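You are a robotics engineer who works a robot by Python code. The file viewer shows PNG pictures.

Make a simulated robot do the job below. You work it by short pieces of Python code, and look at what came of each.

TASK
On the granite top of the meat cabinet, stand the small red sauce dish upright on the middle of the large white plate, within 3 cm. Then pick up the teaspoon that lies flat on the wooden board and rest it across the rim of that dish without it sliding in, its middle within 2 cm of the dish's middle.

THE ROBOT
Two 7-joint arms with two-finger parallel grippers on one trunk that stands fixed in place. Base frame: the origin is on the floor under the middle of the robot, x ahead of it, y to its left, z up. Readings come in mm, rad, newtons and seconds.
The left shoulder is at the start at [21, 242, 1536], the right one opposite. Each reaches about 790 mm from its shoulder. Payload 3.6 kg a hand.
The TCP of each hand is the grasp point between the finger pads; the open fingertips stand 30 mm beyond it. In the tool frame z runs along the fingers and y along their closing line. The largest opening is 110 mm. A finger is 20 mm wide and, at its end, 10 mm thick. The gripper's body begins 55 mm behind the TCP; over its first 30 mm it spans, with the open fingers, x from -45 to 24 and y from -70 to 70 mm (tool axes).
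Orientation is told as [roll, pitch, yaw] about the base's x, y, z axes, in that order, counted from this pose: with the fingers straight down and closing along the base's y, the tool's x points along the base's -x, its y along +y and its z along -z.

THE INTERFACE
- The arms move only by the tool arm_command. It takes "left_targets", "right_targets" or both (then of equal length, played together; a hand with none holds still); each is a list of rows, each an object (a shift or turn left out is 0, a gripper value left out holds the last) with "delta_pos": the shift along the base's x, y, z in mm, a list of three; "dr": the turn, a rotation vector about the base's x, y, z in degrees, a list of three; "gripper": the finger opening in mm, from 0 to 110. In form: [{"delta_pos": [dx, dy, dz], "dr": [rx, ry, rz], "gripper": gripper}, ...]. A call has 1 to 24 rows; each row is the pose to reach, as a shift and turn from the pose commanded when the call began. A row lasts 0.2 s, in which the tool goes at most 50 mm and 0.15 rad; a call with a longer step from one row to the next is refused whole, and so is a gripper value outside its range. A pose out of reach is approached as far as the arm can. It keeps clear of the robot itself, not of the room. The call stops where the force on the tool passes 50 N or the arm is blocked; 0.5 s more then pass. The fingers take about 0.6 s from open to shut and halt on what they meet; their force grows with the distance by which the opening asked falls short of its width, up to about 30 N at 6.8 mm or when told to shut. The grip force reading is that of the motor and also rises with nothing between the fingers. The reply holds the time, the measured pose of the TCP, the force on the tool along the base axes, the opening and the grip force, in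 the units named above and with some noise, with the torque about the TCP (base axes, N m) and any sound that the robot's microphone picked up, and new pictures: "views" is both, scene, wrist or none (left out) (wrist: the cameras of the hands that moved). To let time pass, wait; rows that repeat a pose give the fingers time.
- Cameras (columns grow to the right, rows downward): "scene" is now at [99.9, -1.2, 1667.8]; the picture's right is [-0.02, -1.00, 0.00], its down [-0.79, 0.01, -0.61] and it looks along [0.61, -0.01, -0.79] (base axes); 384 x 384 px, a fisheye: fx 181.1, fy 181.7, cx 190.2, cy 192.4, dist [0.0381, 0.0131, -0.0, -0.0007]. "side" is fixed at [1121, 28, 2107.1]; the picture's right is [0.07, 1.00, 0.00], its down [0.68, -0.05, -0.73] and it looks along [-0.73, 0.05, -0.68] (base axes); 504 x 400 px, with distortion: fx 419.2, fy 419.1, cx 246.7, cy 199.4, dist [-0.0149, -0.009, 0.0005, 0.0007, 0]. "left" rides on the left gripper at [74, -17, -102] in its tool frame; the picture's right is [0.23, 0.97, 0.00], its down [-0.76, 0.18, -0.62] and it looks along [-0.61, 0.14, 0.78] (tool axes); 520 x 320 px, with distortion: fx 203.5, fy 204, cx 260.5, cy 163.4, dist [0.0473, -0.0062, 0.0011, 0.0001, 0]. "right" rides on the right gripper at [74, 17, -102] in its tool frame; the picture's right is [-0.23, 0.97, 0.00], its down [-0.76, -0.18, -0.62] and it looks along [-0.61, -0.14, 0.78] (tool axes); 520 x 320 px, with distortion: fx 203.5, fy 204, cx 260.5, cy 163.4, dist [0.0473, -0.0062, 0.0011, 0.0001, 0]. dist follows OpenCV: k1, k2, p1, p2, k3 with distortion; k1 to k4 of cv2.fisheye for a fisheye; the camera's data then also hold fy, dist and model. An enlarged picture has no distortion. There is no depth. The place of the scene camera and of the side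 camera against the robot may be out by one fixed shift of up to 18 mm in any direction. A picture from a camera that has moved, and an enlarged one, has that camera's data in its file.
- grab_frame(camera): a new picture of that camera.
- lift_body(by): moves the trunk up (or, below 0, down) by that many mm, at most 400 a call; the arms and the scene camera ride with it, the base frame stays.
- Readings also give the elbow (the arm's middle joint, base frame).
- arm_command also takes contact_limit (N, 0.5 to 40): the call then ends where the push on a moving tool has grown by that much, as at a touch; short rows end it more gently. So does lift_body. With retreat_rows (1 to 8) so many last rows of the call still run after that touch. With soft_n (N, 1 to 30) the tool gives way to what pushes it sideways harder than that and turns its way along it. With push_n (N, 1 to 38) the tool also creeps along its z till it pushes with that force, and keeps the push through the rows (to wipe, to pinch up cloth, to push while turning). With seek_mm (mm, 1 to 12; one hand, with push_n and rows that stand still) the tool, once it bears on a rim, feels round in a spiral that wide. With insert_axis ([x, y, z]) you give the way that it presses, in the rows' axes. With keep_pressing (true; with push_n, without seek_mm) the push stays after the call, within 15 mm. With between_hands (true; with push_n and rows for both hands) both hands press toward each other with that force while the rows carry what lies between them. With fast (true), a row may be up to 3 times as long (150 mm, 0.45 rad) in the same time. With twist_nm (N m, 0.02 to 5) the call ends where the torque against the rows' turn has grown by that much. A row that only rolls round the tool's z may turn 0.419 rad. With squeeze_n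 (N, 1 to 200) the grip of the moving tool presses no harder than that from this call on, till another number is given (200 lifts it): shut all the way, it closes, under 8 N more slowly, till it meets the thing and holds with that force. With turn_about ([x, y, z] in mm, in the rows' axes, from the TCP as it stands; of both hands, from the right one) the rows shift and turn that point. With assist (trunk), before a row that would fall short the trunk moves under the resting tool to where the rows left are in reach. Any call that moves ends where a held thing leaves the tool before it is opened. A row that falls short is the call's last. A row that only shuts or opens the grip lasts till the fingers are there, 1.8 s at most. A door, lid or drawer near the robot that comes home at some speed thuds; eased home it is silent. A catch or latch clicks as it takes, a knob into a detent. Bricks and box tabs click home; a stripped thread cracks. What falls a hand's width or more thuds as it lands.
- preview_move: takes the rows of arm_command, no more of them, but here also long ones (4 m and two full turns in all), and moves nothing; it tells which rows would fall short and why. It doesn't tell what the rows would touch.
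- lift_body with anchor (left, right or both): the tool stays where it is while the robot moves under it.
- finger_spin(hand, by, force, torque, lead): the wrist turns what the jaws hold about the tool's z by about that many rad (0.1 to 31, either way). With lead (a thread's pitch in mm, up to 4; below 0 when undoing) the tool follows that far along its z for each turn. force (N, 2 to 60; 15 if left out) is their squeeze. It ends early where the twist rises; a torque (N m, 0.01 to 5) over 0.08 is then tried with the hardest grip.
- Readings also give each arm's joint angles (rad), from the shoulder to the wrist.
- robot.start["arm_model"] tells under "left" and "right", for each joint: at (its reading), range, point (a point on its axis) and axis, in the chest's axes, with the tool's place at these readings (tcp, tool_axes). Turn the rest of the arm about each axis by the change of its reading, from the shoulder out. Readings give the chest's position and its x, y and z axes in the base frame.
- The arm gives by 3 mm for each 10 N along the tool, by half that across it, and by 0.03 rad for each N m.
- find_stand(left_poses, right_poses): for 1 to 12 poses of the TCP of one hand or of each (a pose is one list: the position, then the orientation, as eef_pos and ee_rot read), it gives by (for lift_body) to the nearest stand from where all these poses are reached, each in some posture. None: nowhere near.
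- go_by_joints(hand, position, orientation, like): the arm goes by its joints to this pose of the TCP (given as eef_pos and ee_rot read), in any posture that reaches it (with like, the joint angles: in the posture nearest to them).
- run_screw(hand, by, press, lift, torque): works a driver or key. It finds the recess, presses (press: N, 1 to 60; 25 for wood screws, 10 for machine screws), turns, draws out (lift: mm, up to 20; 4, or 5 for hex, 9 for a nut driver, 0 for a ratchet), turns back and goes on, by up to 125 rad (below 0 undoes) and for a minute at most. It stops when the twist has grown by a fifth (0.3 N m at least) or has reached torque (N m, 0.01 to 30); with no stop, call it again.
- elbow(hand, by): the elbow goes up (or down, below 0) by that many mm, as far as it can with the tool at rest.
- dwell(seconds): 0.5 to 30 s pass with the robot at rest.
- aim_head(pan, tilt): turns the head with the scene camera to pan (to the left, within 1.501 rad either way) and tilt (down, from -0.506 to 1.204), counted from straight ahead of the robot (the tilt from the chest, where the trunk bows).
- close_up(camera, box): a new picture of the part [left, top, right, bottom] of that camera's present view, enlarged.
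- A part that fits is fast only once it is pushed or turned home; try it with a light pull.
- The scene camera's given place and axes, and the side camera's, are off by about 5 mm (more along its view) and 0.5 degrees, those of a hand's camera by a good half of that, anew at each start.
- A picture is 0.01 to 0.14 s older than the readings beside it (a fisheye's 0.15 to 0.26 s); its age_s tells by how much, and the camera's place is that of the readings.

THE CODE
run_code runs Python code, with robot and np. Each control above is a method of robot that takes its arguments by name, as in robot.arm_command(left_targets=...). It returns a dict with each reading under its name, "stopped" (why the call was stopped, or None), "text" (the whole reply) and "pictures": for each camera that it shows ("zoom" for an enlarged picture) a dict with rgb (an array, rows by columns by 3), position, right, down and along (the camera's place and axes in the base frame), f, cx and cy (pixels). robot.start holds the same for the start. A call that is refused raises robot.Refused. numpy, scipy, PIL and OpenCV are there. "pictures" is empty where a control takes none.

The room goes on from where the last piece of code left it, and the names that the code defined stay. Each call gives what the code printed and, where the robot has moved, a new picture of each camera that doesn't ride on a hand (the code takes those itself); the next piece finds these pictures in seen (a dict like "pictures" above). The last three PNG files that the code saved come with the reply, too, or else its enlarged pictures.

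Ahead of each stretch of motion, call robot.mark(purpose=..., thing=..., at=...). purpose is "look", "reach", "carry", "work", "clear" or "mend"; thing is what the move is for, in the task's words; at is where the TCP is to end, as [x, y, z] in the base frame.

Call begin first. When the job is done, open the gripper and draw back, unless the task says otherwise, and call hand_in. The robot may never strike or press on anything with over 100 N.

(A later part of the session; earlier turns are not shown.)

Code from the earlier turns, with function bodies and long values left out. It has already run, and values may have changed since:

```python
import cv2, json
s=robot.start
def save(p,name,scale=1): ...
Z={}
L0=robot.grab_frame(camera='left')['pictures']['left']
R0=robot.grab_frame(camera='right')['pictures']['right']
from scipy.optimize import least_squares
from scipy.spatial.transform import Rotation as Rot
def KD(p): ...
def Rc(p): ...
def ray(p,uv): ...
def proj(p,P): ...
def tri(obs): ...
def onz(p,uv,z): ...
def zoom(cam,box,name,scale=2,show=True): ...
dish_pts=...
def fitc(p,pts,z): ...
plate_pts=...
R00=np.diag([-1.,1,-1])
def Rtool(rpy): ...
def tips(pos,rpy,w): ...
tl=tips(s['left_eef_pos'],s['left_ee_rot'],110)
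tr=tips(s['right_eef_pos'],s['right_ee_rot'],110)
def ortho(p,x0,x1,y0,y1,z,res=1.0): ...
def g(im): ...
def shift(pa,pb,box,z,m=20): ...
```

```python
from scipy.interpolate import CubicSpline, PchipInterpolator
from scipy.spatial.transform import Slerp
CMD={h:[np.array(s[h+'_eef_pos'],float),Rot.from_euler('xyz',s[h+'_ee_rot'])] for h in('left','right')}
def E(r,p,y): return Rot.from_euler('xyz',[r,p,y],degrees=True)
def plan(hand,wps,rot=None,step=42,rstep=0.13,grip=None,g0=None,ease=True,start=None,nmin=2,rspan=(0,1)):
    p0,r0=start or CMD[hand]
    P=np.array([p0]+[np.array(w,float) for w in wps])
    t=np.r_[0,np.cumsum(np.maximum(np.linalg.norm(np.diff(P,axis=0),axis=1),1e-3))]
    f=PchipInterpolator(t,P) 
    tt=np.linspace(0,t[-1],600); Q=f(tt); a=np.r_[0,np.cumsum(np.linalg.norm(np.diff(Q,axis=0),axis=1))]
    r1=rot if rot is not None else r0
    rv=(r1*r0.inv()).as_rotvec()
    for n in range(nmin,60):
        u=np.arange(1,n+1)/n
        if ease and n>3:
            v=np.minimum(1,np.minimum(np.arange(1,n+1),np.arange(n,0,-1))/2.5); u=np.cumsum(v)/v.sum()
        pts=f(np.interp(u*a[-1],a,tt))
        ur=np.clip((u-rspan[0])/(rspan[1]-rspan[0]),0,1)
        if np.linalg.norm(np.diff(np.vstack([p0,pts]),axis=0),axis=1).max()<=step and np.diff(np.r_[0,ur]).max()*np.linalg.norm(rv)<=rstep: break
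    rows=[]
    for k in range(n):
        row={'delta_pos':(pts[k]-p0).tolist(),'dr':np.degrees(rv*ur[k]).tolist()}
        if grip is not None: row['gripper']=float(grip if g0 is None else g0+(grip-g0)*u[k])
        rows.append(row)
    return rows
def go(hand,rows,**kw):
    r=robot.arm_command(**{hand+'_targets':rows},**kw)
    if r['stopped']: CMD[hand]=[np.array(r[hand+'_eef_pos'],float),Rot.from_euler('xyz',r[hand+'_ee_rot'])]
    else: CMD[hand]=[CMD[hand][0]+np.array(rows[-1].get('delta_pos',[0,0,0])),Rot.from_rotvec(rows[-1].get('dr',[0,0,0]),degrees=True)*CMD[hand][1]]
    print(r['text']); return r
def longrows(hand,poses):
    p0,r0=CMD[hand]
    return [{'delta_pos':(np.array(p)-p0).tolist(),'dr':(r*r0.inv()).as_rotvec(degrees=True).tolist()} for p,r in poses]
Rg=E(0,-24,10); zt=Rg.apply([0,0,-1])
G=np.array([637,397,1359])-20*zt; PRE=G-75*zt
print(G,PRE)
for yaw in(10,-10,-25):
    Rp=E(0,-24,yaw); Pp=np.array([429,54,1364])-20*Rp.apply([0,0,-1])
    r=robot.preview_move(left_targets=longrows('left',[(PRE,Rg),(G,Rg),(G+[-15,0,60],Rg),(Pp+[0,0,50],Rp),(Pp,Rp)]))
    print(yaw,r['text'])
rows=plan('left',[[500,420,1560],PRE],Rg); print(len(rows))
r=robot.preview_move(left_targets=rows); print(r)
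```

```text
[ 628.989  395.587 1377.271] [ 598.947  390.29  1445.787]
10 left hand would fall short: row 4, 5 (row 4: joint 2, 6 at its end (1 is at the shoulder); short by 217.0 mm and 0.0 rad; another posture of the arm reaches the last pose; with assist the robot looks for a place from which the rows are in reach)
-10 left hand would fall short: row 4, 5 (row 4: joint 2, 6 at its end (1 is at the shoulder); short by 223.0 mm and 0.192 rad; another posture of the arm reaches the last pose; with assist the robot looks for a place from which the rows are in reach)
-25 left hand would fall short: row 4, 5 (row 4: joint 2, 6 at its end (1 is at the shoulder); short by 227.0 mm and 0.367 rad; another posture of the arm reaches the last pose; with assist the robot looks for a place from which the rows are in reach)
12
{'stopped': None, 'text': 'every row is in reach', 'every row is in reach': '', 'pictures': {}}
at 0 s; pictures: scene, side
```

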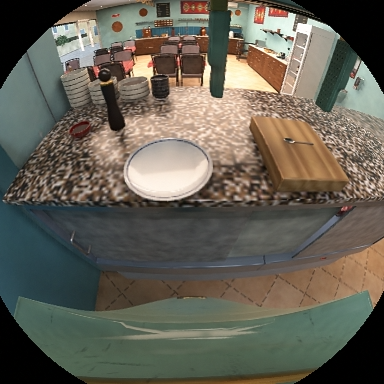

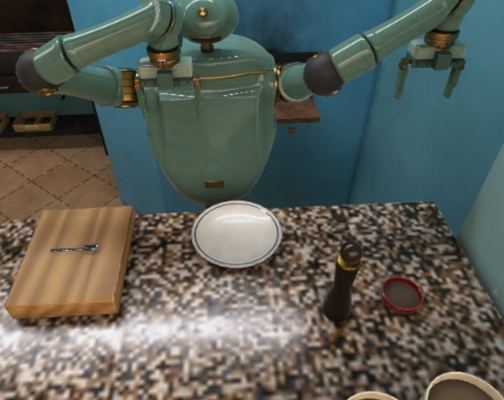

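```python
AM=s['arm_model']; CP=np.array(s['chest position']); CA=np.array(s['chest axes']).T
def fk(hand,q,full=False):
    m=AM[hand]; R=np.eye(3); t=np.zeros(3); pts=[]
    for i in range(7):
        p=np.array(m['point'][i]); a=np.array(m['axis'][i]); a=a/np.linalg.norm(a)
        pts.append(CP+CA@(R@p+t))
        Ri=cv2.Rodrigues(a*(q[i]-m['at'][i]))[0]
        t=t+R@(p-Ri@p); R=R@Ri
    pos=CP+CA@(R@np.array(m['tcp'])+t); Rt=CA@R@np.array(m['tool_axes']).T
    if full: return pos,Rt,np.array(pts)
    return pos,Rt
print(fk('left',s['left_joint angles'],True))
def ik(hand,pos,rot,q0,w=0.02):
    rg=np.array(AM[hand]['range']); Rt=rot.as_matrix()@R00
    q0=np.clip(q0,rg[:,0]+1e-3,rg[:,1]-1e-3)
    def f(q):
        p,R=fk(hand,q); return np.r_[p-pos,200*Rot.from_matrix(R@Rt.T).as_rotvec(),w*(q-q0)]
    r=least_squares(f,q0,bounds=(rg[:,0],rg[:,1]),max_nfev=60)
    return r.x,np.linalg.norm(r.fun[:6])
rng=np.random.default_rng(0)
def sols(hand,pos,rot,n=30):
    rg=np.array(AM[hand]['range']); out=[]
    for _ in range(n):
        q,e=ik(hand,np.array(pos),rot,rng.uniform(rg[:,0],rg[:,1]))
        if e<1: out.append(q)
    out.sort(key=lambda q:q[2])
    for q in out: print(np.round(q,2),'elbow',np.round(fk(hand,q,True)[2][3]),'margin',round(np.min(np.minimum(q-rg[:,0],rg[:,1]-q)),2))
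    return out
print('PRE'); a=sols('left',PRE,Rg)
Rp=E(0,-24,-25); Pp=np.array([429,54,1364])-20*Rp.apply([0,0,-1])
print('place'); b=sols('left',Pp,Rp)
```

```text
(array([ 256.308,  508.734, 1642.022]), array([[-1.   , -0.   , -0.   ],
       [-0.   ,  1.   ,  0.002],
       [ 0.   ,  0.002, -1.   ]]), array([[  20.632,  173.808, 1536.316],
       [  20.604,  241.908, 1536.31 ],
       [ 103.273,  238.447, 1579.887],
       [ 290.73 ,  256.103, 1694.467],
       [ 297.221,  336.396, 1747.855],
       [ 256.321,  508.385, 1832.025],
       [ 256.315,  508.499, 1777.024]]))
PRE
[ 2.17  0.7  -2.41  1.21 -1.52  1.17 -2.95] elbow [ 241.  427. 1660.] margin 0.05
[ 2.12  0.74 -2.28  1.21 -1.64  1.25 -2.95] elbow [ 241.  436. 1647.] margin 0.05
[ 1.94  0.81 -1.94  1.21 -1.94  1.44 -2.99] elbow [ 243.  450. 1611.] margin 0.01
[ 1.9   0.82 -1.86  1.21 -1.99  1.48 -3.  ] elbow [ 244.  451. 1603.] margin 0.0
[ 1.9   0.82 -1.86  1.21 -1.99  1.48 -3.  ] elbow [ 244.  451. 1603.] margin 0.0
[ 1.42  0.77 -0.99  1.21  1.71 -1.95  1.12] elbow [ 261.  442. 1515.] margin 0.91
[ 1.34  0.73 -0.82  1.21 -2.86  2.05  2.89] elbow [ 266.  433. 1499.] margin 0.0
[ 1.34  0.73 -0.82  1.21 -2.86  2.05  2.89] elbow [ 266.  433. 1499.] margin 0.0
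[ 1.34  0.73 -0.82  1.21 -2.86  2.05  2.89] elbow [ 266.  433. 1499.] margin 0.0
[ 1.34  0.73 -0.82  1.21 -2.86  2.05  2.89] elbow [ 266.  433. 1499.] margin 0.0
[ 1.22  0.61 -0.52  1.21  1.53 -2.24  1.13] elbow [ 277.  409. 1469.] margin 0.62
[ 1.17  0.5  -0.3   1.21  1.41 -2.37  1.11] elbow [ 287.  383. 1452.] margin 0.49
[1.2  0.02 0.45 1.21 1.82 2.44 1.88] elbow [ 320.  262. 1448.] margin 0.42
[ 1.33 -0.15  0.79  1.21  1.6   2.22  1.83] elbow [ 328.  215. 1480.] margin 0.25
[-1.12  2.35  1.06  1.21  2.09 -1.36  0.94] elbow [ 242.  445. 1626.] margin 0.03
[-1.15  2.34  1.12  1.21  2.07 -1.39  0.96] elbow [ 242.  447. 1620.] margin 0.0
[ 2.04 -0.24  2.13  1.21 -1.56 -1.21 -0.38] elbow [ 303.  193. 1663.] margin 0.17
[ 2.16 -0.14  2.38  1.21  0.71  1.04  2.24] elbow [ 292.  218. 1691.] margin 0.19
[ 2.16 -0.14  2.38  1.21  0.7   1.04  2.24] elbow [ 292.  218. 1691.] margin 0.18
[ 2.23 -0.06  2.55  1.21  0.51  0.93  2.38] elbow [ 283.  241. 1707.] margin 0.01
[ 2.23 -0.05  2.57  1.21 -2.16 -0.92 -0.27] elbow [ 283.  242. 1708.] margin 0.0
place
[ 2.47  0.08 -2.54  2.04 -1.45  0.46 -2.11] elbow [ 234.  251. 1766.] margin 0.03
[ 2.47  0.08 -2.54  2.04 -1.45  0.47 -2.11] elbow [ 234.  252. 1765.] margin 0.03
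[ 2.38  0.2  -2.42  2.04 -1.64  0.65 -2.1 ] elbow [ 251.  286. 1744.] margin 0.15
[ 2.21  0.35 -2.22  2.04  1.78 -0.93  1.46] elbow [ 273.  328. 1701.] margin 0.35
[ 2.17  0.38 -2.17  2.04 -1.9   0.99 -2.19] elbow [ 277.  335. 1690.] margin 0.39
[ 2.02  0.46 -2.    2.04  1.75 -1.19  1.52] elbow [ 289.  357. 1650.] margin 0.47
[ 1.57  0.53 -1.5   2.04  1.76 -1.72  1.61] elbow [ 304.  375. 1538.] margin 0.47
[ 1.5   0.52 -1.42  2.04  1.76 -1.81  1.63] elbow [ 305.  373. 1519.] margin 0.47
[ 1.22  0.45 -1.11  2.04  1.8  -2.17  1.7 ] elbow [ 299.  353. 1446.] margin 0.47
[ 0.97  0.28 -0.82  2.04  2.86  2.64  2.8 ] elbow [ 283.  309. 1379.] margin 0.0
[ 0.95  0.27 -0.8   2.04  1.93 -2.69  1.87] elbow [ 281.  304. 1374.] margin 0.17
[ 0.91  0.22 -0.75  2.04  2.61  2.83  2.55] elbow [ 276.  292. 1362.] margin 0.03
at 0 s; pictures: none, as the robot has not moved
```

```python
print('blue wall base',onz(L0,np.array([(630,2),(612,60),(597,112)])/2,0))
print('pillar edge',onz(Z['s_area'],np.array([(779,80)])/2,1340), tri([(Z['s_area'],(779/2,80/2)),(Z['h_area'],(132/2,706/2))]))
q0=np.array(s['left_joint angles'])
hp=np.array([[x,y,z] for x in(-45,24) for y in(-75,75) for z in(-55,-120)]+[[0,65,30],[0,-65,30],[95,-17,-102]])
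def evalpath(hand,qa,qb,verbose=False):
    T=[];ym=-1e9;zm=1e9;dm=1e9;rot=0;Rl=None
    for u in np.linspace(0,1,31):
        p,R,pts=fk(hand,qa+(qb-qa)*u,True); T.append(p); H=p+hp@R.T
        ym=max(ym,H[:,1].max(),pts[3:,1].max()+55); zm=min(zm,H[:,2].min())
        A=np.vstack([H,pts[3:]]); dm=min(dm,np.min(np.sqrt((A[:,0]-649)**2+(A[:,1]-250)**2+np.maximum(A[:,2]-1535,0)**2)))
        if Rl is not None: rot+=Rot.from_matrix(R@Rl.T).magnitude()
        Rl=R
        if verbose and round(u*30)%3==0: print(np.round(p),np.round(R[:,2],2),np.round(pts[3]))
    T=np.array(T); d=T[-1]-T[0]; t=np.clip((T-T[0])@d/(d@d),0,1); dev=np.linalg.norm(T-T[0]-t[:,None]*d,axis=1).max()
    return dict(dev=round(dev),len=round(np.linalg.norm(np.diff(T,axis=0),axis=1).sum()),ymax=round(ym),zmin=round(zm),mill=round(dm),rot=round(rot,2))
for nm,rot,likes in [('A',Rg,[[1.2,.6,-.5,1.2,1.5,-2.2,1.1],[1.42,.77,-1,1.2,1.7,-1.95,1.1],[1.7,.8,-1.5,1.2,1.8,-1.6,1.1]]),
   ('B',E(0,-24,0),[[1.34,.73,-.9,1.2,-2.8,2.05,-3],[1.7,.8,-1.5,1.2,-2.3,1.7,-3],[2.0,.8,-2.0,1.2,-1.9,1.4,-2.9]]),
   ('C',Rg*E(0,0,180),[[1.34,.73,-.9,1.2,-2.8,2.05,0],[1.7,.8,-1.5,1.2,-2.3,1.7,0],[2.0,.8,-2.0,1.2,-1.9,1.4,0]]),
   ('D',Rg,[[1.2,.02,.45,1.2,1.8,2.44,1.88],[1.15,.3,0,1.2,2.3,2.5,2.1],[1.17,.5,-.3,1.2,2.7,2.4,2.4]])]:
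    for l in likes:
        q,e=ik('left',PRE,rot,np.array(l)); print(nm,np.round(q,2),round(e,1),evalpath('left',q0,q))
```

```text
blue wall base [[127.431 845.988   0.   ]
 [287.066 846.707   0.   ]
 [452.958 851.647   0.   ]]
pillar edge [ 471.068  589.162 1340.   ] (array([ 463.859,  596.776, 1336.561]), [4.5, 4.5])
A [ 1.22  0.6  -0.51  1.21  1.53 -2.25  1.13] 0.0 {'dev': 428, 'len': 1403, 'ymax': 669, 'zmin': 1418, 'mill': 41, 'rot': 5.95}
A [ 1.42  0.77 -0.99  1.21  1.72 -1.95  1.11] 0.0 {'dev': 476, 'len': 1539, 'ymax': 653, 'zmin': 1418, 'mill': 28, 'rot': 5.97}
A [ 1.7   0.84 -1.5   1.21  1.88 -1.67  1.06] 0.0 {'dev': 531, 'len': 1678, 'ymax': 638, 'zmin': 1418, 'mill': 20, 'rot': 6.01}
B [ 2.18  0.76 -2.37  1.3  -1.57  1.11 -3.  ] 15.2 {'dev': 516, 'len': 1539, 'ymax': 585, 'zmin': 1415, 'mill': 37, 'rot': 3.78}
B [ 2.18  0.76 -2.37  1.3  -1.57  1.11 -3.  ] 15.2 {'dev': 516, 'len': 1539, 'ymax': 585, 'zmin': 1415, 'mill': 37, 'rot': 3.78}
B [ 2.18  0.76 -2.37  1.3  -1.57  1.11 -3.  ] 15.2 {'dev': 516, 'len': 1539, 'ymax': 585, 'zmin': 1415, 'mill': 37, 'rot': 3.78}
C [ 1.39  0.75 -0.92  1.21 -2.77  1.99 -0.2 ] 0.0 {'dev': 362, 'len': 1164, 'ymax': 590, 'zmin': 1418, 'mill': 39, 'rot': 4.34}
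C [ 1.69  0.84 -1.48  1.21 -2.29  1.68  0.04] 0.0 {'dev': 417, 'len': 1301, 'ymax': 590, 'zmin': 1418, 'mill': 40, 'rot': 4.25}
C [ 1.97  0.8  -1.99  1.21 -1.89  1.41  0.16] 0.0 {'dev': 473, 'len': 1434, 'ymax': 588, 'zmin': 1418, 'mill': 39, 'rot': 4.21}
D [1.2  0.02 0.45 1.21 1.81 2.44 1.88] 0.0 {'dev': 92, 'len': 464, 'ymax': 599, 'zmin': 1418, 'mill': 72, 'rot': 0.87}
D [1.14 0.3  0.02 1.21 2.29 2.52 2.14] 0.0 {'dev': 138, 'len': 525, 'ymax': 622, 'zmin': 1418, 'mill': 72, 'rot': 1.25}
D [ 1.16  0.48 -0.26  1.21  2.71  2.4   2.43] 0.0 {'dev': 175, 'len': 590, 'ymax': 636, 'zmin': 1418, 'mill': 72, 'rot': 1.6}
at 0 s; pictures: none, as the robot has not moved
```

```python
def best(hand,pos,rot,seeds):
    rg=np.array(AM[hand]['range']); out=[]
    for sd in seeds:
        q,e=ik(hand,np.array(pos),rot,np.array(sd))
        if e<0.5: out.append((np.min(np.minimum(q-rg[:,0],rg[:,1]-q)),q))
    if not out: return None
    m,q=max(out,key=lambda t:t[0]); return round(m,2),np.round(q,2),np.round(fk(hand,q,True)[2][3])
sD=[[1,.3,a,1.8,b,2.6,c] for a,b,c in[(-.9,2.8,2.5),(-.7,2.6,2.2),(-.5,2.4,2),(-.3,2.2,1.8),(0,2,1.5),(-.6,2.7,1.5)]]
sU=[[2.4,-.3,a,1.8,b,.8,c] for a,b,c in[(2.5,.5,1.5),(2.3,.8,1),(2.45,1,.5)]]
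for dz in(0,110):
  for yaw in(-10,-25,-45,-65,-90):
    Rp=E(0,-24,yaw); Pp=np.array([429,54,1364-dz])-20*Rp.apply([0,0,-1])
    print(dz,yaw,'D',best('left',Pp,Rp,sD),'U',best('left',Pp,Rp,sU))
for yaw in(-45,-65,-90):
    Rp=E(0,-24,yaw); Pp=np.array([429,54,1364])-20*Rp.apply([0,0,-1])
    r=robot.preview_move(left_targets=longrows('left',[(PRE,Rg),(G,Rg),(G+[-15,0,40],Rg),([500,350,1420],Rg),(Pp+[0,0,40],Rp),(Pp,Rp)]))
    print(yaw,r['text'])
```

```text
0 -10 D (np.float64(0.02), array([ 1.01,  0.25, -0.89,  2.02,  2.62,  2.84,  2.89]), array([ 291.,  298., 1388.])) U None
0 -25 D (np.float64(0.1), array([ 0.94,  0.26, -0.79,  2.04,  2.76,  2.72,  2.7 ]), array([ 280.,  301., 1371.])) U None
0 -45 D (np.float64(0.1), array([ 0.85,  0.21, -0.62,  2.01,  2.76,  2.75,  2.22]), array([ 267.,  290., 1349.])) U None
0 -65 D (np.float64(0.05), array([ 0.83,  0.17, -0.52,  1.94,  2.81,  2.81,  1.78]), array([ 265.,  282., 1344.])) U None
0 -90 D None U None
110 -10 D (np.float64(0.27), array([ 0.48,  0.03, -0.63,  1.98,  2.22,  2.59,  2.61]), array([ 186.,  234., 1270.])) U None
110 -25 D (np.float64(0.38), array([ 0.48,  0.08, -0.59,  1.99,  2.45,  2.48,  2.47]), array([ 186.,  250., 1270.])) U None
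110 -45 D (np.float64(0.32), array([ 0.42, -0.03, -0.41,  1.97,  2.44,  2.54,  1.93]), array([ 172.,  221., 1263.])) U None
110 -65 D (np.float64(0.25), array([ 0.46, -0.02, -0.35,  1.89,  2.54,  2.61,  1.54]), array([ 184.,  226., 1269.])) U None
110 -90 D (np.float64(0.15), array([ 0.57,  0.05, -0.37,  1.75,  2.72,  2.68,  1.15]), array([ 211.,  246., 1288.])) U None
-45 left hand would fall short: row 5, 6 (row 5: joint 2, 3 at its end (1 is at the shoulder); short by 246.0 mm and 0.803 rad; another posture of the arm reaches the last pose; with assist the robot looks for a place from which the rows are in reach)
-65 left hand would fall short: row 5, 6 (row 5: joint 2, 3 at its end (1 is at the shoulder); short by 236.0 mm and 1.012 rad; another posture of the arm reaches the last pose; with assist the robot looks for a place from which the rows are in reach)
-90 left hand would fall short: row 5, 6 (row 5: joint 2, 3 at its end (1 is at the shoulder); short by 223.0 mm and 1.309 rad; another posture of the arm reaches the last pose; with assist the robot looks for a place from which the rows are in reach)
at 0 s; pictures: scene, side
```

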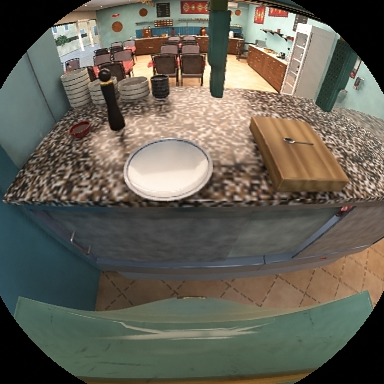

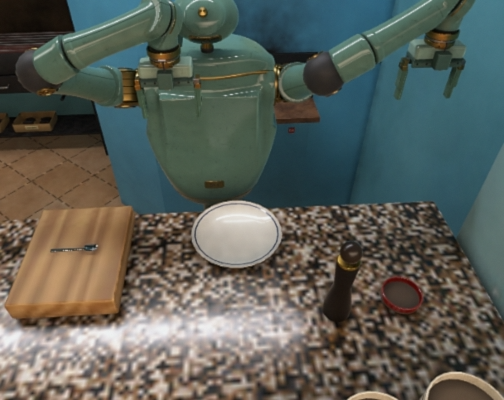

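```python
for dz,pitch in((0,-32),(0,-40),(100,-24),(100,-28),(100,-32)):
    print('dz',dz,'pitch',pitch)
    R_=E(0,pitch,10); z_=R_.apply([0,0,-1]); G_=np.array([637,397,1359-dz])-20*z_
    b=best('left',G_-75*z_,R_,sD); print('  pre',b, evalpath('left',q0,b[1]))
    print('  grasp',best('left',G_,R_,sD))
    print('  mid',best('left',[490,310,1420-dz],E(0,pitch,-5),sD))
    for yaw in(-25,-40):
        Rp=E(0,pitch,yaw); Pp=np.array([429,54,1364-dz])-20*Rp.apply([0,0,-1])
        print('  place',yaw,best('left',Pp,Rp,sD))
qr=np.array(s['right_joint angles'])
sR=[[2,.6,a,1.8,-1.9,1.8,c] for a in(-1.3,-1.6,-1.9) for c in(-2.5,-1,0.5)]
for dz in(0,100):
    for yaw in(90,-90):
        print(dz,yaw,best('right',[485,-316,1422-dz],E(0,0,yaw),sR),best('right',[429,54,1402-dz],E(0,0,yaw+30),sR))
```

```text
dz 0 pitch -32
  pre (np.float64(0.44), array([0.99, 0.29, 0.07, 1.44, 2.37, 2.43, 2.23]), array([ 286.,  334., 1397.])) {'dev': 131, 'len': 512, 'ymax': 627, 'zmin': 1410, 'mill': 76, 'rot': 1.35}
  grasp (np.float64(0.51), array([1.  , 0.11, 0.31, 1.22, 2.34, 2.02, 2.27]), array([ 295.,  284., 1392.]))
  mid (np.float64(0.18), array([ 0.74,  0.53, -0.14,  1.98,  2.67,  2.69,  2.3 ]), array([ 225.,  396., 1356.]))
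  place -25 (np.float64(0.17), array([ 0.83,  0.25, -0.73,  2.15,  2.7 ,  2.6 ,  2.73]), array([ 261.,  301., 1344.]))
  place -40 (np.float64(0.18), array([ 0.72,  0.17, -0.54,  2.13,  2.69,  2.64,  2.3 ]), array([ 243.,  280., 1319.]))
dz 0 pitch -40
  pre (np.float64(0.55), array([0.88, 0.16, 0.23, 1.63, 2.31, 2.29, 2.19]), array([ 275.,  299., 1362.])) {'dev': 110, 'len': 476, 'ymax': 621, 'zmin': 1409, 'mill': 87, 'rot': 1.34}
  grasp (np.float64(0.42), array([0.92, 0.02, 0.42, 1.37, 2.36, 1.88, 2.26]), array([ 285.,  260., 1369.]))
  mid (np.float64(0.28), array([0.64, 0.39, 0.01, 2.07, 2.58, 2.58, 2.24]), array([ 216.,  361., 1322.]))
  place -25 (np.float64(0.27), array([ 0.63,  0.15, -0.61,  2.24,  2.48,  2.54,  2.57]), array([ 223.,  272., 1299.]))
  place -40 (np.float64(0.29), array([ 0.54,  0.03, -0.39,  2.21,  2.55,  2.57,  2.14]), array([ 204.,  240., 1282.]))
dz 100 pitch -24
  pre (np.float64(0.56), array([0.94, 0.16, 0.24, 1.25, 2.3 , 2.22, 2.22]), array([ 284.,  297., 1376.])) {'dev': 127, 'len': 553, 'ymax': 619, 'zmin': 1319, 'mill': 75, 'rot': 1.13}
  grasp (np.float64(0.48), array([0.97, 0.08, 0.42, 0.98, 2.36, 1.81, 2.35]), array([ 292.,  278., 1383.]))
  mid (np.float64(0.28), array([ 0.55,  0.36, -0.05,  1.88,  2.52,  2.59,  2.18]), array([ 199.,  349., 1302.]))
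  place -25 (np.float64(0.33), array([ 0.51,  0.09, -0.6 ,  2.  ,  2.44,  2.53,  2.46]), array([ 194.,  253., 1275.]))
  place -40 (np.float64(0.34), array([ 0.48,  0.06, -0.5 ,  1.99,  2.52,  2.52,  2.15]), array([ 187.,  245., 1271.]))
dz 100 pitch -28
  pre (np.float64(0.53), array([0.87, 0.13, 0.26, 1.36, 2.33, 2.17, 2.24]), array([ 274.,  291., 1358.])) {'dev': 123, 'len': 549, 'ymax': 618, 'zmin': 1315, 'mill': 71, 'rot': 1.18}
  grasp (np.float64(0.44), array([0.91, 0.07, 0.39, 1.08, 2.42, 1.77, 2.37]), array([ 281.,  276., 1366.]))
  mid (np.float64(0.35), array([0.51, 0.28, 0.03, 1.93, 2.49, 2.52, 2.16]), array([ 191.,  329., 1289.]))
  place -25 (np.float64(0.43), array([ 0.44,  0.05, -0.56,  2.05,  2.43,  2.43,  2.46]), array([ 174.,  243., 1263.]))
  place -40 (np.float64(0.36), array([ 0.38, -0.04, -0.4 ,  2.03,  2.44,  2.47,  2.04]), array([ 162.,  218., 1258.]))
dz 100 pitch -32
  pre (np.float64(0.5), array([0.81, 0.1 , 0.29, 1.46, 2.36, 2.1 , 2.25]), array([ 263.,  283., 1342.])) {'dev': 118, 'len': 540, 'ymax': 619, 'zmin': 1316, 'mill': 74, 'rot': 1.23}
  grasp (np.float64(0.42), array([0.86, 0.04, 0.43, 1.16, 2.44, 1.71, 2.37]), array([ 274.,  266., 1353.]))
  mid (np.float64(0.41), array([0.48, 0.17, 0.13, 1.97, 2.44, 2.45, 2.09]), array([ 186.,  299., 1276.]))
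  place -25 (np.float64(0.42), array([ 0.36,  0.02, -0.52,  2.09,  2.43,  2.32,  2.47]), array([ 154.,  234., 1253.]))
  place -40 (np.float64(0.35), array([ 0.33, -0.05, -0.37,  2.07,  2.51,  2.35,  2.09]), array([ 146.,  215., 1250.]))
0 90 (np.float64(0.77), array([ 1.82,  0.88, -1.69,  1.52, -2.09,  2.02,  1.53]), array([ 237., -463., 1586.])) (np.float64(0.42), array([ 1.68,  0.02, -1.52,  1.34, -2.15,  2.01,  1.71]), array([ 331., -218., 1569.]))
0 -90 (np.float64(0.81), array([ 1.85,  0.87, -1.74,  1.51, -2.05,  1.99, -1.59]), array([ 236., -462., 1592.])) (np.float64(0.42), array([ 1.69,  0.02, -1.54,  1.34, -2.13,  1.99, -1.43]), array([ 331., -218., 1573.]))
100 90 (np.float64(0.72), array([ 1.71,  0.88, -1.85,  1.54, -1.99,  1.68,  1.71]), array([ 240., -464., 1558.])) (np.float64(0.42), array([ 1.47,  0.02, -1.58,  1.35, -2.26,  1.86,  1.78]), array([ 332., -218., 1505.]))
100 -90 (np.float64(0.81), array([ 1.65,  0.89, -1.75,  1.54, -2.06,  1.74, -1.46]), array([ 240., -465., 1547.])) (np.float64(0.42), array([ 1.46,  0.02, -1.57,  1.34, -2.28,  1.88, -1.37]), array([ 331., -218., 1502.]))
at 0 s; pictures: none, as the robot has not moved
```

```python
Rg=E(0,-27,10); zt=Rg.apply([0,0,-1])
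G=np.array([637,397,1359])-20*zt; PRE=G-70*zt
robot.mark(purpose='reach',thing='small red sauce dish',at=G.round().tolist())
r=robot.lift_body(by=100,anchor='left'); print(r['text'])
def sync(r):
    global CP,CA
    for h in('left','right'):
        if h+'_eef_pos' in r: CMD[h]=[np.array(r[h+'_eef_pos'],float),Rot.from_euler('xyz',r[h+'_ee_rot'])]
    CP=np.array(r['chest position']); CA=np.array(r['chest axes']).T
sync(r); last=r
Rp=E(0,-27,-25); Pp=np.array([429,54,1364])-20*Rp.apply([0,0,-1])
print(robot.preview_move(left_targets=longrows('left',[(PRE,Rg),(G,Rg),(G+[-15,0,40],Rg),([490,320,1430],E(0,-27,-5)),(Pp+[0,0,40],Rp),(Pp,Rp)]))['text'])
```

```text
t: 2.1
left_eef_pos: [257.0, 508.5, 1640.6]
left_ee_rot: [0.002, 0.0, -0.001]
left_ft_force: [-0.9, 0.3, 0.1]
left_wrist_torque: [0.0, 0.01, 0.05]
left_gripper_width: 110.4
left_grasp_force: 0.1
left_joint angles: [1.745, -0.03, 1.07, 1.857, 0.133, 2.644, 0.098]
left_elbow: [324.9, 257.9, 1704.7]
right_eef_pos: [272.8, -81.2, 1721.7]
right_ee_rot: [0.0, 0.002, 0.0]
right_ft_force: [-0.4, -0.2, 0.5]
right_wrist_torque: [0.01, 0.03, 0.0]
right_gripper_width: 110.0
right_grasp_force: 0.1
right_joint angles: [2.285, 0.469, -1.433, 1.857, -1.613, 2.243, -2.424]
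right_elbow: [235.3, -359.6, 1834.3]
trunk travel left (down, up): [-749.0, 14.0]
chest position: [0.3, 0.8, 1636.9]
chest axes: [[1.0, 0.0, 0.0001], [0.0, 1.0, -0.0001], [-0.0001, 0.0001, 1.0]]
head pan, tilt: [-0.016, 0.915]
left hand would fall short: row 5, 6 (row 5: the arm would meet the robot's body; short by 211.0 mm and 0.262 rad; another posture of the arm reaches the last pose; with assist the robot looks for a place from which the rows are in reach)
at 2 s; pictures: scene, side
```

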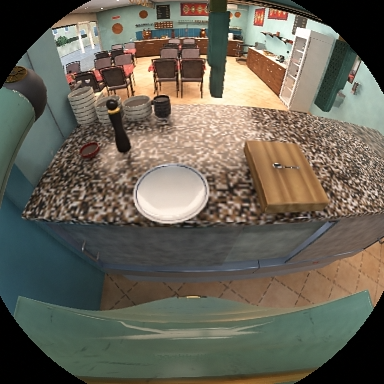

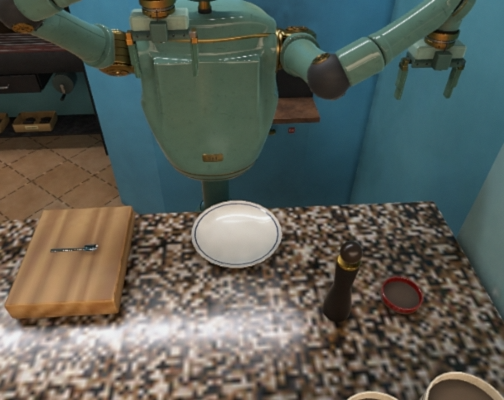

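```python
q0=np.array(last['left_joint angles'])
for l in ([0.87,.13,.26,1.36,2.33,2.17,2.24],[0.85,.3,-.05,1.36,2.6,2.2,2.4],[0.85,.35,-.15,1.36,2.7,2.2,2.45]):
    q,e=ik('left',PRE,Rg,np.array(l)); print(np.round(q,2),round(e,1),evalpath('left',q0,q))
    dmin=1e9
    for u in np.linspace(0,1,11):
        p,R,pts=fk('left',q0+(q-q0)*u,True); H=p+hp@R.T
        dp=lambda A:np.sqrt(np.maximum(464-A[:,0],0)**2+np.maximum(590-A[:,1],0)**2).min()
        print('   ',np.round(p),np.round(R[:,2],2),'elbow',np.round(pts[3]),'pillar',round(min(dp(H),dp(pts[3:])-55)))
```

```text
[0.88 0.13 0.26 1.32 2.33 2.15 2.25] 0.0 {'dev': 132, 'len': 519, 'ymax': 628, 'zmin': 1412, 'mill': 73, 'rot': 1.2}
    [ 256.  510. 1642.] [-0.  0. -1.] elbow [ 325.  259. 1705.] pillar 163
    [ 288.  532. 1647.] [ 0.04  0.15 -0.99] elbow [ 329.  263. 1681.] pillar 139
    [ 325.  548. 1652.] [ 0.09  0.29 -0.95] elbow [ 332.  266. 1656.] pillar 110
    [ 365.  556. 1654.] [ 0.15  0.39 -0.91] elbow [ 332.  270. 1631.] pillar 77
    [ 409.  556. 1650.] [ 0.22  0.45 -0.86] elbow [ 330.  273. 1606.] pillar 40
    [ 454.  547. 1638.] [ 0.29  0.48 -0.83] elbow [ 326.  277. 1581.] pillar 2
    [ 497.  528. 1617.] [ 0.37  0.46 -0.81] elbow [ 320.  280. 1556.] pillar 0
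    [ 536.  502. 1586.] [ 0.43  0.41 -0.81] elbow [ 312.  283. 1532.] pillar 16
    [ 568.  469. 1545.] [ 0.47  0.32 -0.82] elbow [ 302.  286. 1508.] pillar 50
    [ 588.  431. 1495.] [ 0.47  0.21 -0.85] elbow [ 290.  289. 1485.] pillar 89
    [ 597.  390. 1439.] [ 0.45  0.08 -0.89] elbow [ 276.  291. 1463.] pillar 124
[0.86 0.31 0.03 1.32 2.61 2.13 2.45] 0.0 {'dev': 164, 'len': 571, 'ymax': 642, 'zmin': 1412, 'mill': 73, 'rot': 1.45}
    [ 256.  510. 1642.] [-0.  0. -1.] elbow [ 325.  259. 1705.] pillar 163
    [ 287.  538. 1653.] [ 0.05  0.18 -0.98] elbow [ 329.  268. 1680.] pillar 143
    [ 323.  559. 1666.] [ 0.12  0.34 -0.93] elbow [ 331.  276. 1655.] pillar 118
    [ 365.  570. 1677.] [ 0.19  0.46 -0.87] elbow [ 330.  285. 1630.] pillar 85
    [ 411.  570. 1680.] [ 0.27  0.53 -0.8 ] elbow [ 327.  293. 1605.] pillar 48
    [ 460.  559. 1674.] [ 0.36  0.56 -0.75] elbow [ 322.  301. 1579.] pillar 6
    [ 507.  537. 1653.] [ 0.44  0.53 -0.72] elbow [ 315.  308. 1555.] pillar 0
    [ 548.  507. 1618.] [ 0.51  0.46 -0.73] elbow [ 305.  316. 1531.] pillar 12
    [ 580.  471. 1569.] [ 0.53  0.35 -0.77] elbow [ 293.  323. 1508.] pillar 48
    [ 597.  431. 1508.] [ 0.51  0.22 -0.83] elbow [ 279.  331. 1486.] pillar 89
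    [ 597.  390. 1439.] [ 0.45  0.08 -0.89] elbow [ 263.  338. 1465.] pillar 124
[ 0.86  0.36 -0.05  1.32  2.7   2.11  2.52] 0.0 {'dev': 175, 'len': 592, 'ymax': 646, 'zmin': 1412, 'mill': 73, 'rot': 1.54}
    [ 256.  510. 1642.] [-0.  0. -1.] elbow [ 325.  259. 1705.] pillar 163
    [ 286.  541. 1656.] [ 0.06  0.19 -0.98] elbow [ 329.  269. 1681.] pillar 145
    [ 322.  563. 1671.] [ 0.13  0.36 -0.92] elbow [ 330.  279. 1656.] pillar 120
    [ 364.  574. 1685.] [ 0.2   0.49 -0.85] elbow [ 330.  289. 1630.] pillar 89
    [ 411.  574. 1692.] [ 0.29  0.56 -0.77] elbow [ 326.  299. 1605.] pillar 51
    [ 461.  562. 1686.] [ 0.38  0.58 -0.72] elbow [ 321.  308. 1580.] pillar 8
    [ 510.  539. 1666.] [ 0.47  0.55 -0.69] elbow [ 313.  317. 1556.] pillar 0
    [ 552.  507. 1630.] [ 0.53  0.47 -0.7 ] elbow [ 303.  326. 1532.] pillar 11
    [ 584.  470. 1577.] [ 0.55  0.36 -0.75] elbow [ 291.  335. 1510.] pillar 49
    [ 599.  430. 1512.] [ 0.53  0.23 -0.82] elbow [ 276.  343. 1488.] pillar 90
    [ 597.  390. 1439.] [ 0.45  0.08 -0.89] elbow [ 260.  352. 1468.] pillar 124
at 2 s; pictures: none, as the robot has not moved
```

```python
def chk(q0,q,verbose=False):
    dmin=1e9
    for u in np.linspace(0,1,21):
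        p,R,pts=fk('left',q0+(q-q0)*u,True); H=p+hp@R.T
        dp=lambda A:np.sqrt(np.maximum(464-A[:,0],0)**2+np.maximum(590-A[:,1],0)**2).min()
        d=min(dp(H),dp(pts[3:])-55); dmin=min(d,dmin)
        if verbose: print('   ',np.round(p),np.round(R[:,2],2),'elbow',np.round(pts[3]),'pillar',round(d))
    return round(dmin)
for W in ([520,370,1460],[480,360,1470],[450,350,1470],[480,340,1450]):
  for l in ([0.7,.13,.3,1.8,2.2,2.5,2.0],[0.7,.25,.1,1.8,2.45,2.55,2.2]):
    q,e=ik('left',np.array(W),Rg,np.array(l)); print(W,np.round(q,2),round(e,1),evalpath('left',q0,q),'pillar',chk(q0,q),np.round(fk('left',q,True)[2][3]))
```

```text
[520, 370, 1460] [0.7  0.2  0.18 1.75 2.11 2.66 2.  ] 0.0 {'dev': 122, 'len': 456, 'ymax': 622, 'zmin': 1433, 'mill': 112, 'rot': 1.27} pillar 13 [ 238.  309. 1422.]
[520, 370, 1460] [0.68 0.35 0.05 1.75 2.36 2.59 2.23] 0.0 {'dev': 145, 'len': 498, 'ymax': 636, 'zmin': 1433, 'mill': 112, 'rot': 1.5} pillar 2 [ 227.  350. 1428.]
[480, 360, 1470] [0.61 0.43 0.01 1.93 2.24 2.86 2.11] 0.0 {'dev': 143, 'len': 482, 'ymax': 636, 'zmin': 1443, 'mill': 146, 'rot': 1.63} pillar 23 [ 206.  373. 1422.]
[480, 360, 1470] [ 0.61  0.47 -0.02  1.93  2.36  2.79  2.23] 0.0 {'dev': 150, 'len': 499, 'ymax': 641, 'zmin': 1443, 'mill': 146, 'rot': 1.71} pillar 21 [ 203.  384. 1426.]
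[450, 350, 1470] [ 0.55  0.56 -0.06  2.07  2.4   2.86  2.3 ] 0.0 {'dev': 153, 'len': 513, 'ymax': 645, 'zmin': 1443, 'mill': 168, 'rot': 1.91} pillar 32 [ 183.  408. 1427.]
[450, 350, 1470] [ 0.55  0.57 -0.06  2.07  2.42  2.85  2.32] 0.0 {'dev': 154, 'len': 515, 'ymax': 646, 'zmin': 1443, 'mill': 167, 'rot': 1.92} pillar 32 [ 182.  409. 1427.]
[480, 340, 1450] [0.57 0.34 0.02 1.95 2.2  2.8  2.15] 0.0 {'dev': 139, 'len': 490, 'ymax': 629, 'zmin': 1423, 'mill': 140, 'rot': 1.59} pillar 29 [ 202.  348. 1405.]
[480, 340, 1450] [ 0.57  0.4  -0.03  1.95  2.33  2.73  2.28] 0.0 {'dev': 148, 'len': 511, 'ymax': 635, 'zmin': 1423, 'mill': 139, 'rot': 1.7} pillar 26 [ 199.  364. 1411.]
at 2 s; pictures: none, as the robot has not moved
```

```python
def track(hand,q,rows,start=None):
    p0,r0=start or CMD[hand]
    for row in rows:
        q,e=ik(hand,p0+row['delta_pos'],Rot.from_rotvec(row['dr'],degrees=True)*r0,q)
    return q,e
for W in ([480,420,1560],[500,400,1530],[530,395,1510],[540,400,1540]):
    qa,e=track('left',q0,plan('left',[W],Rg)); print(W,np.round(qa,2),round(e,1),np.round(fk('left',qa,True)[2][3]))
    for l in ([0.87,.13,.26,1.36,2.33,2.17,2.24],[0.85,.3,-.05,1.36,2.6,2.2,2.4]):
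        q,e=ik('left',PRE,Rg,np.array(l)); print('    ',np.round(q,2),evalpath('left',qa,q),'pillar',chk(qa,q))
```

```text
[480, 420, 1560] [ 1.18 -0.2   0.77  1.8   1.07  2.86  0.99] 0.0 [ 315.  202. 1540.]
     [0.88 0.13 0.26 1.32 2.33 2.15 2.25] {'dev': 29, 'len': 183, 'ymax': 496, 'zmin': 1412, 'mill': 73, 'rot': 0.19} pillar 94
     [0.86 0.31 0.03 1.32 2.61 2.13 2.45] {'dev': 50, 'len': 209, 'ymax': 498, 'zmin': 1412, 'mill': 73, 'rot': 0.32} pillar 92
[500, 400, 1530] [ 1.03 -0.15  0.63  1.77  1.27  2.86  1.19] 0.0 [ 299.  213. 1498.]
     [0.88 0.13 0.26 1.32 2.33 2.15 2.25] {'dev': 15, 'len': 137, 'ymax': 476, 'zmin': 1412, 'mill': 73, 'rot': 0.15} pillar 114
     [0.86 0.31 0.03 1.32 2.61 2.13 2.45] {'dev': 33, 'len': 153, 'ymax': 476, 'zmin': 1412, 'mill': 73, 'rot': 0.23} pillar 114
[530, 395, 1510] [ 0.97 -0.07  0.53  1.66  1.6   2.67  1.53] 0.0 [ 292.  235. 1481.]
     [0.88 0.13 0.26 1.32 2.33 2.15 2.25] {'dev': 7, 'len': 99, 'ymax': 471, 'zmin': 1412, 'mill': 73, 'rot': 0.08} pillar 119
     [0.86 0.31 0.03 1.32 2.61 2.13 2.45] {'dev': 21, 'len': 109, 'ymax': 471, 'zmin': 1412, 'mill': 72, 'rot': 0.15} pillar 119
[540, 400, 1540] [ 1.07 -0.05  0.53  1.58  1.53  2.72  1.49] 0.0 [ 305.  241. 1508.]
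     [0.88 0.13 0.26 1.32 2.33 2.15 2.25] {'dev': 6, 'len': 117, 'ymax': 476, 'zmin': 1412, 'mill': 73, 'rot': 0.09} pillar 114
     [0.86 0.31 0.03 1.32 2.61 2.13 2.45] {'dev': 18, 'len': 124, 'ymax': 476, 'zmin': 1412, 'mill': 73, 'rot': 0.15} pillar 114
at 2 s; pictures: none, as the robot has not moved
```

```python
for mid,my in (([450,350,1450],0),([450,350,1470],-20),([460,330,1420],-30),([430,300,1440],10)):
  for yaw in(-25,-50):
    Rp=E(0,-27,yaw); Pp=np.array([429,54,1364])-20*Rp.apply([0,0,-1])
    print(mid,yaw,robot.preview_move(left_targets=longrows('left',[([500,400,1530],Rg),(PRE,Rg),(G,Rg),(G+[-15,0,40],Rg),(mid,E(0,-27,my)),(Pp+[0,0,40],Rp),(Pp,Rp)]))['text'][:130])
rows=plan('left',[[500,400,1520]],Rg); print(len(rows),robot.preview_move(left_targets=rows)['text'])
```

```text
[450, 350, 1450] -25 left hand would fall short: row 6, 7 (row 6: joint 2, 3 at its end (1 is at the shoulder); short by 250.0 mm and 0.367 rad; anothe
[450, 350, 1450] -50 left hand would fall short: row 6, 7 (row 6: joint 2, 3 at its end (1 is at the shoulder); short by 238.0 mm and 0.716 rad; anothe
[450, 350, 1470] -25 every row is in reach
[450, 350, 1470] -50 every row is in reach
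[460, 330, 1420] -25 every row is in reach
[460, 330, 1420] -50 every row is in reach
[430, 300, 1440] -25 left hand would fall short: row 5, 6, 7 (row 5: the arm would meet the robot's body; short by 31.0 mm and 0.0 rad; another posture
[430, 300, 1440] -50 left hand would fall short: row 5, 6, 7 (row 5: the arm would meet the robot's body; short by 31.0 mm and 0.0 rad; another posture
9 every row is in reach
at 2 s; pictures: scene, side
```

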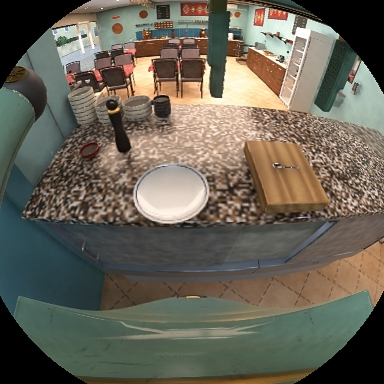

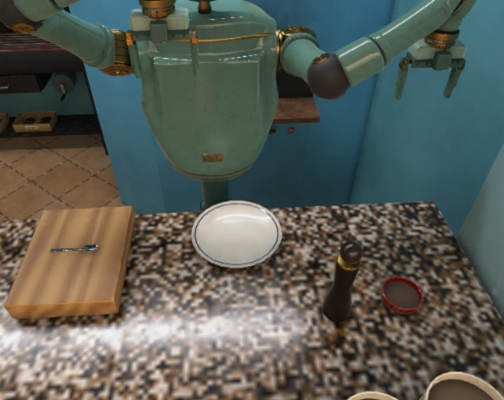

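```python
robot.mark(purpose='reach',thing='small red sauce dish',at=G.round().tolist())
r=go('left',rows,views='wrist'); last=r
L1=r['pictures']['left']; save(L1,'L1.png',2)
qa=np.array(r['left_joint angles']); CP=np.array(r['chest position']); CA=np.array(r['chest axes']).T
q,e=ik('left',PRE,Rg,np.array([0.85,.3,-.05,1.36,2.6,2.2,2.4])); print(np.round(q,2),evalpath('left',qa,q),'pillar',chk(qa,q))
```

```text
t: 5.1
left_eef_pos: [500.1, 400.8, 1521.3]
left_ee_rot: [-0.003, -0.472, 0.175]
left_ft_force: [0.2, -0.2, -0.5]
left_wrist_torque: [0.0, 0.01, 0.0]
left_gripper_width: 110.4
left_grasp_force: 0.0
left_joint angles: [1.1, -0.241, 0.764, 1.777, 1.361, 2.604, 1.297]
left_elbow: [305.6, 187.3, 1511.5]
right_eef_pos: [273.1, -81.6, 1721.8]
right_ee_rot: [0.0, 0.002, 0.0]
right_ft_force: [0.5, -0.2, 0.5]
right_wrist_torque: [-0.03, 0.02, 0.01]
right_gripper_width: 110.0
right_grasp_force: 0.0
right_joint angles: [2.288, 0.469, -1.435, 1.852, -1.613, 2.244, -2.428]
right_elbow: [235.7, -357.5, 1827.8]
left joints allow a turn about the tool's z of: [4.363, -1.745]
trunk travel left (down, up): [-749.0, 14.0]
chest position: [1.0, 0.6, 1634.7]
chest axes: [[1.0, 0.0, 0.0], [0.0, 1.0, -0.0001], [0.0, 0.0001, 1.0]]
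head pan, tilt: [-0.016, 0.915]
[0.86 0.31 0.02 1.32 2.6  2.14 2.45] {'dev': 53, 'len': 177, 'ymax': 482, 'zmin': 1412, 'mill': 72, 'rot': 0.31} pillar 108
at 5 s; pictures: scene, side, L1.png
```

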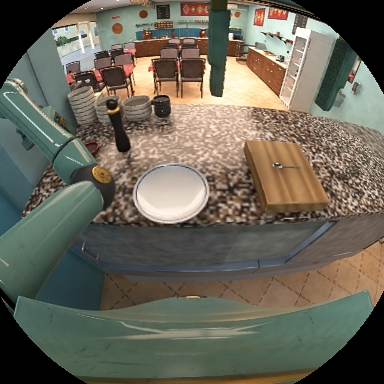

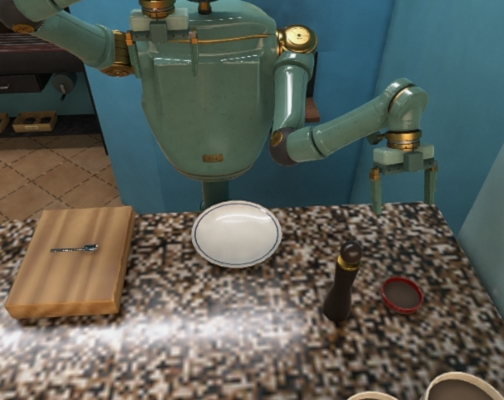

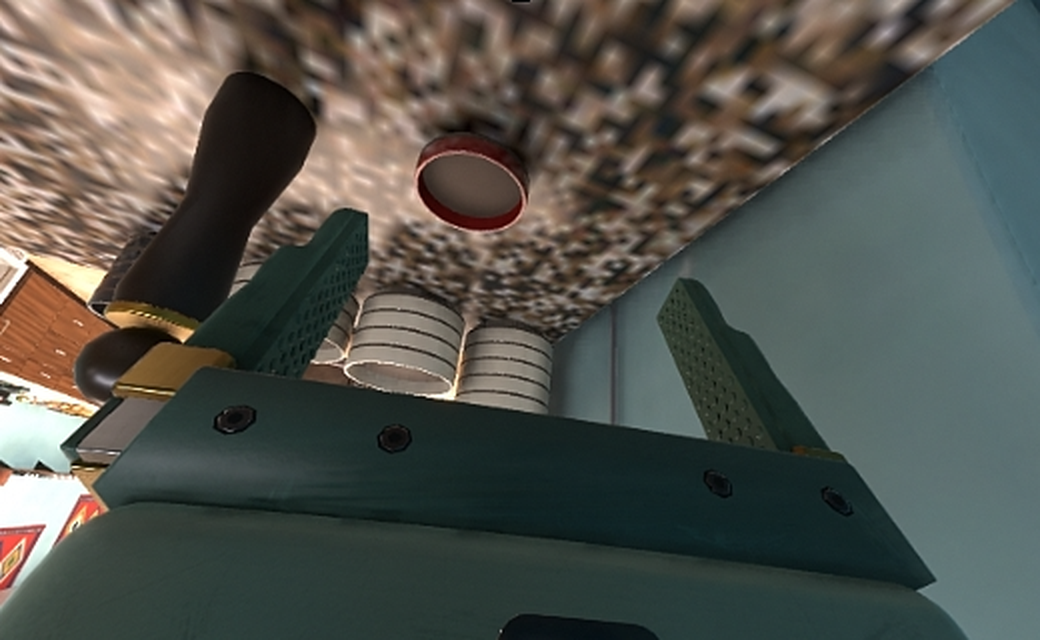

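```python
zoom('left',[190,58,280,124],'l_dish1')
r=robot.go_by_joints(hand='left',position=PRE.tolist(),orientation=Rg.as_euler('xyz').tolist(),like=q.tolist()); print(r['text']); last=r
sync(r); CMD['left']=[PRE.copy(),Rg]
L2=robot.grab_frame(camera='left')['pictures']['left']; save(L2,'L2.png',2)
c=proj(L2,[637,397,1360]); zoom('left',[c[0]-90,max(0,c[1]-58),c[0]+90,c[1]+58],'l_dish2')
```

```text
t: 7.0
left_eef_pos: [596.8, 390.0, 1439.3]
left_ee_rot: [0.001, -0.473, 0.175]
left_ft_force: [-1.2, -0.3, 0.7]
left_wrist_torque: [0.01, 0.0, -0.02]
left_gripper_width: 110.4
left_grasp_force: 0.0
left_joint angles: [0.859, 0.255, 0.105, 1.323, 2.513, 2.149, 2.377]
left_elbow: [266.8, 320.0, 1461.8]
right_eef_pos: [273.1, -81.7, 1721.7]
right_ee_rot: [0.002, 0.002, 0.0]
right_ft_force: [0.2, 0.0, -0.4]
right_wrist_torque: [0.01, -0.03, 0.0]
right_gripper_width: 110.0
right_grasp_force: 0.0
right_joint angles: [2.285, 0.471, -1.435, 1.855, -1.613, 2.243, -2.424]
right_elbow: [237.7, -355.3, 1826.7]
trunk travel left (down, up): [-749.0, 14.0]
chest position: [0.1, 0.6, 1635.9]
chest axes: [[1.0, 0.0, 0.0001], [0.0, 1.0, 0.0], [-0.0001, 0.0, 1.0]]
head pan, tilt: [-0.016, 0.915]
at 7 s; pictures: scene, side, l_dish1.png, L2.png, l_dish2.png
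```

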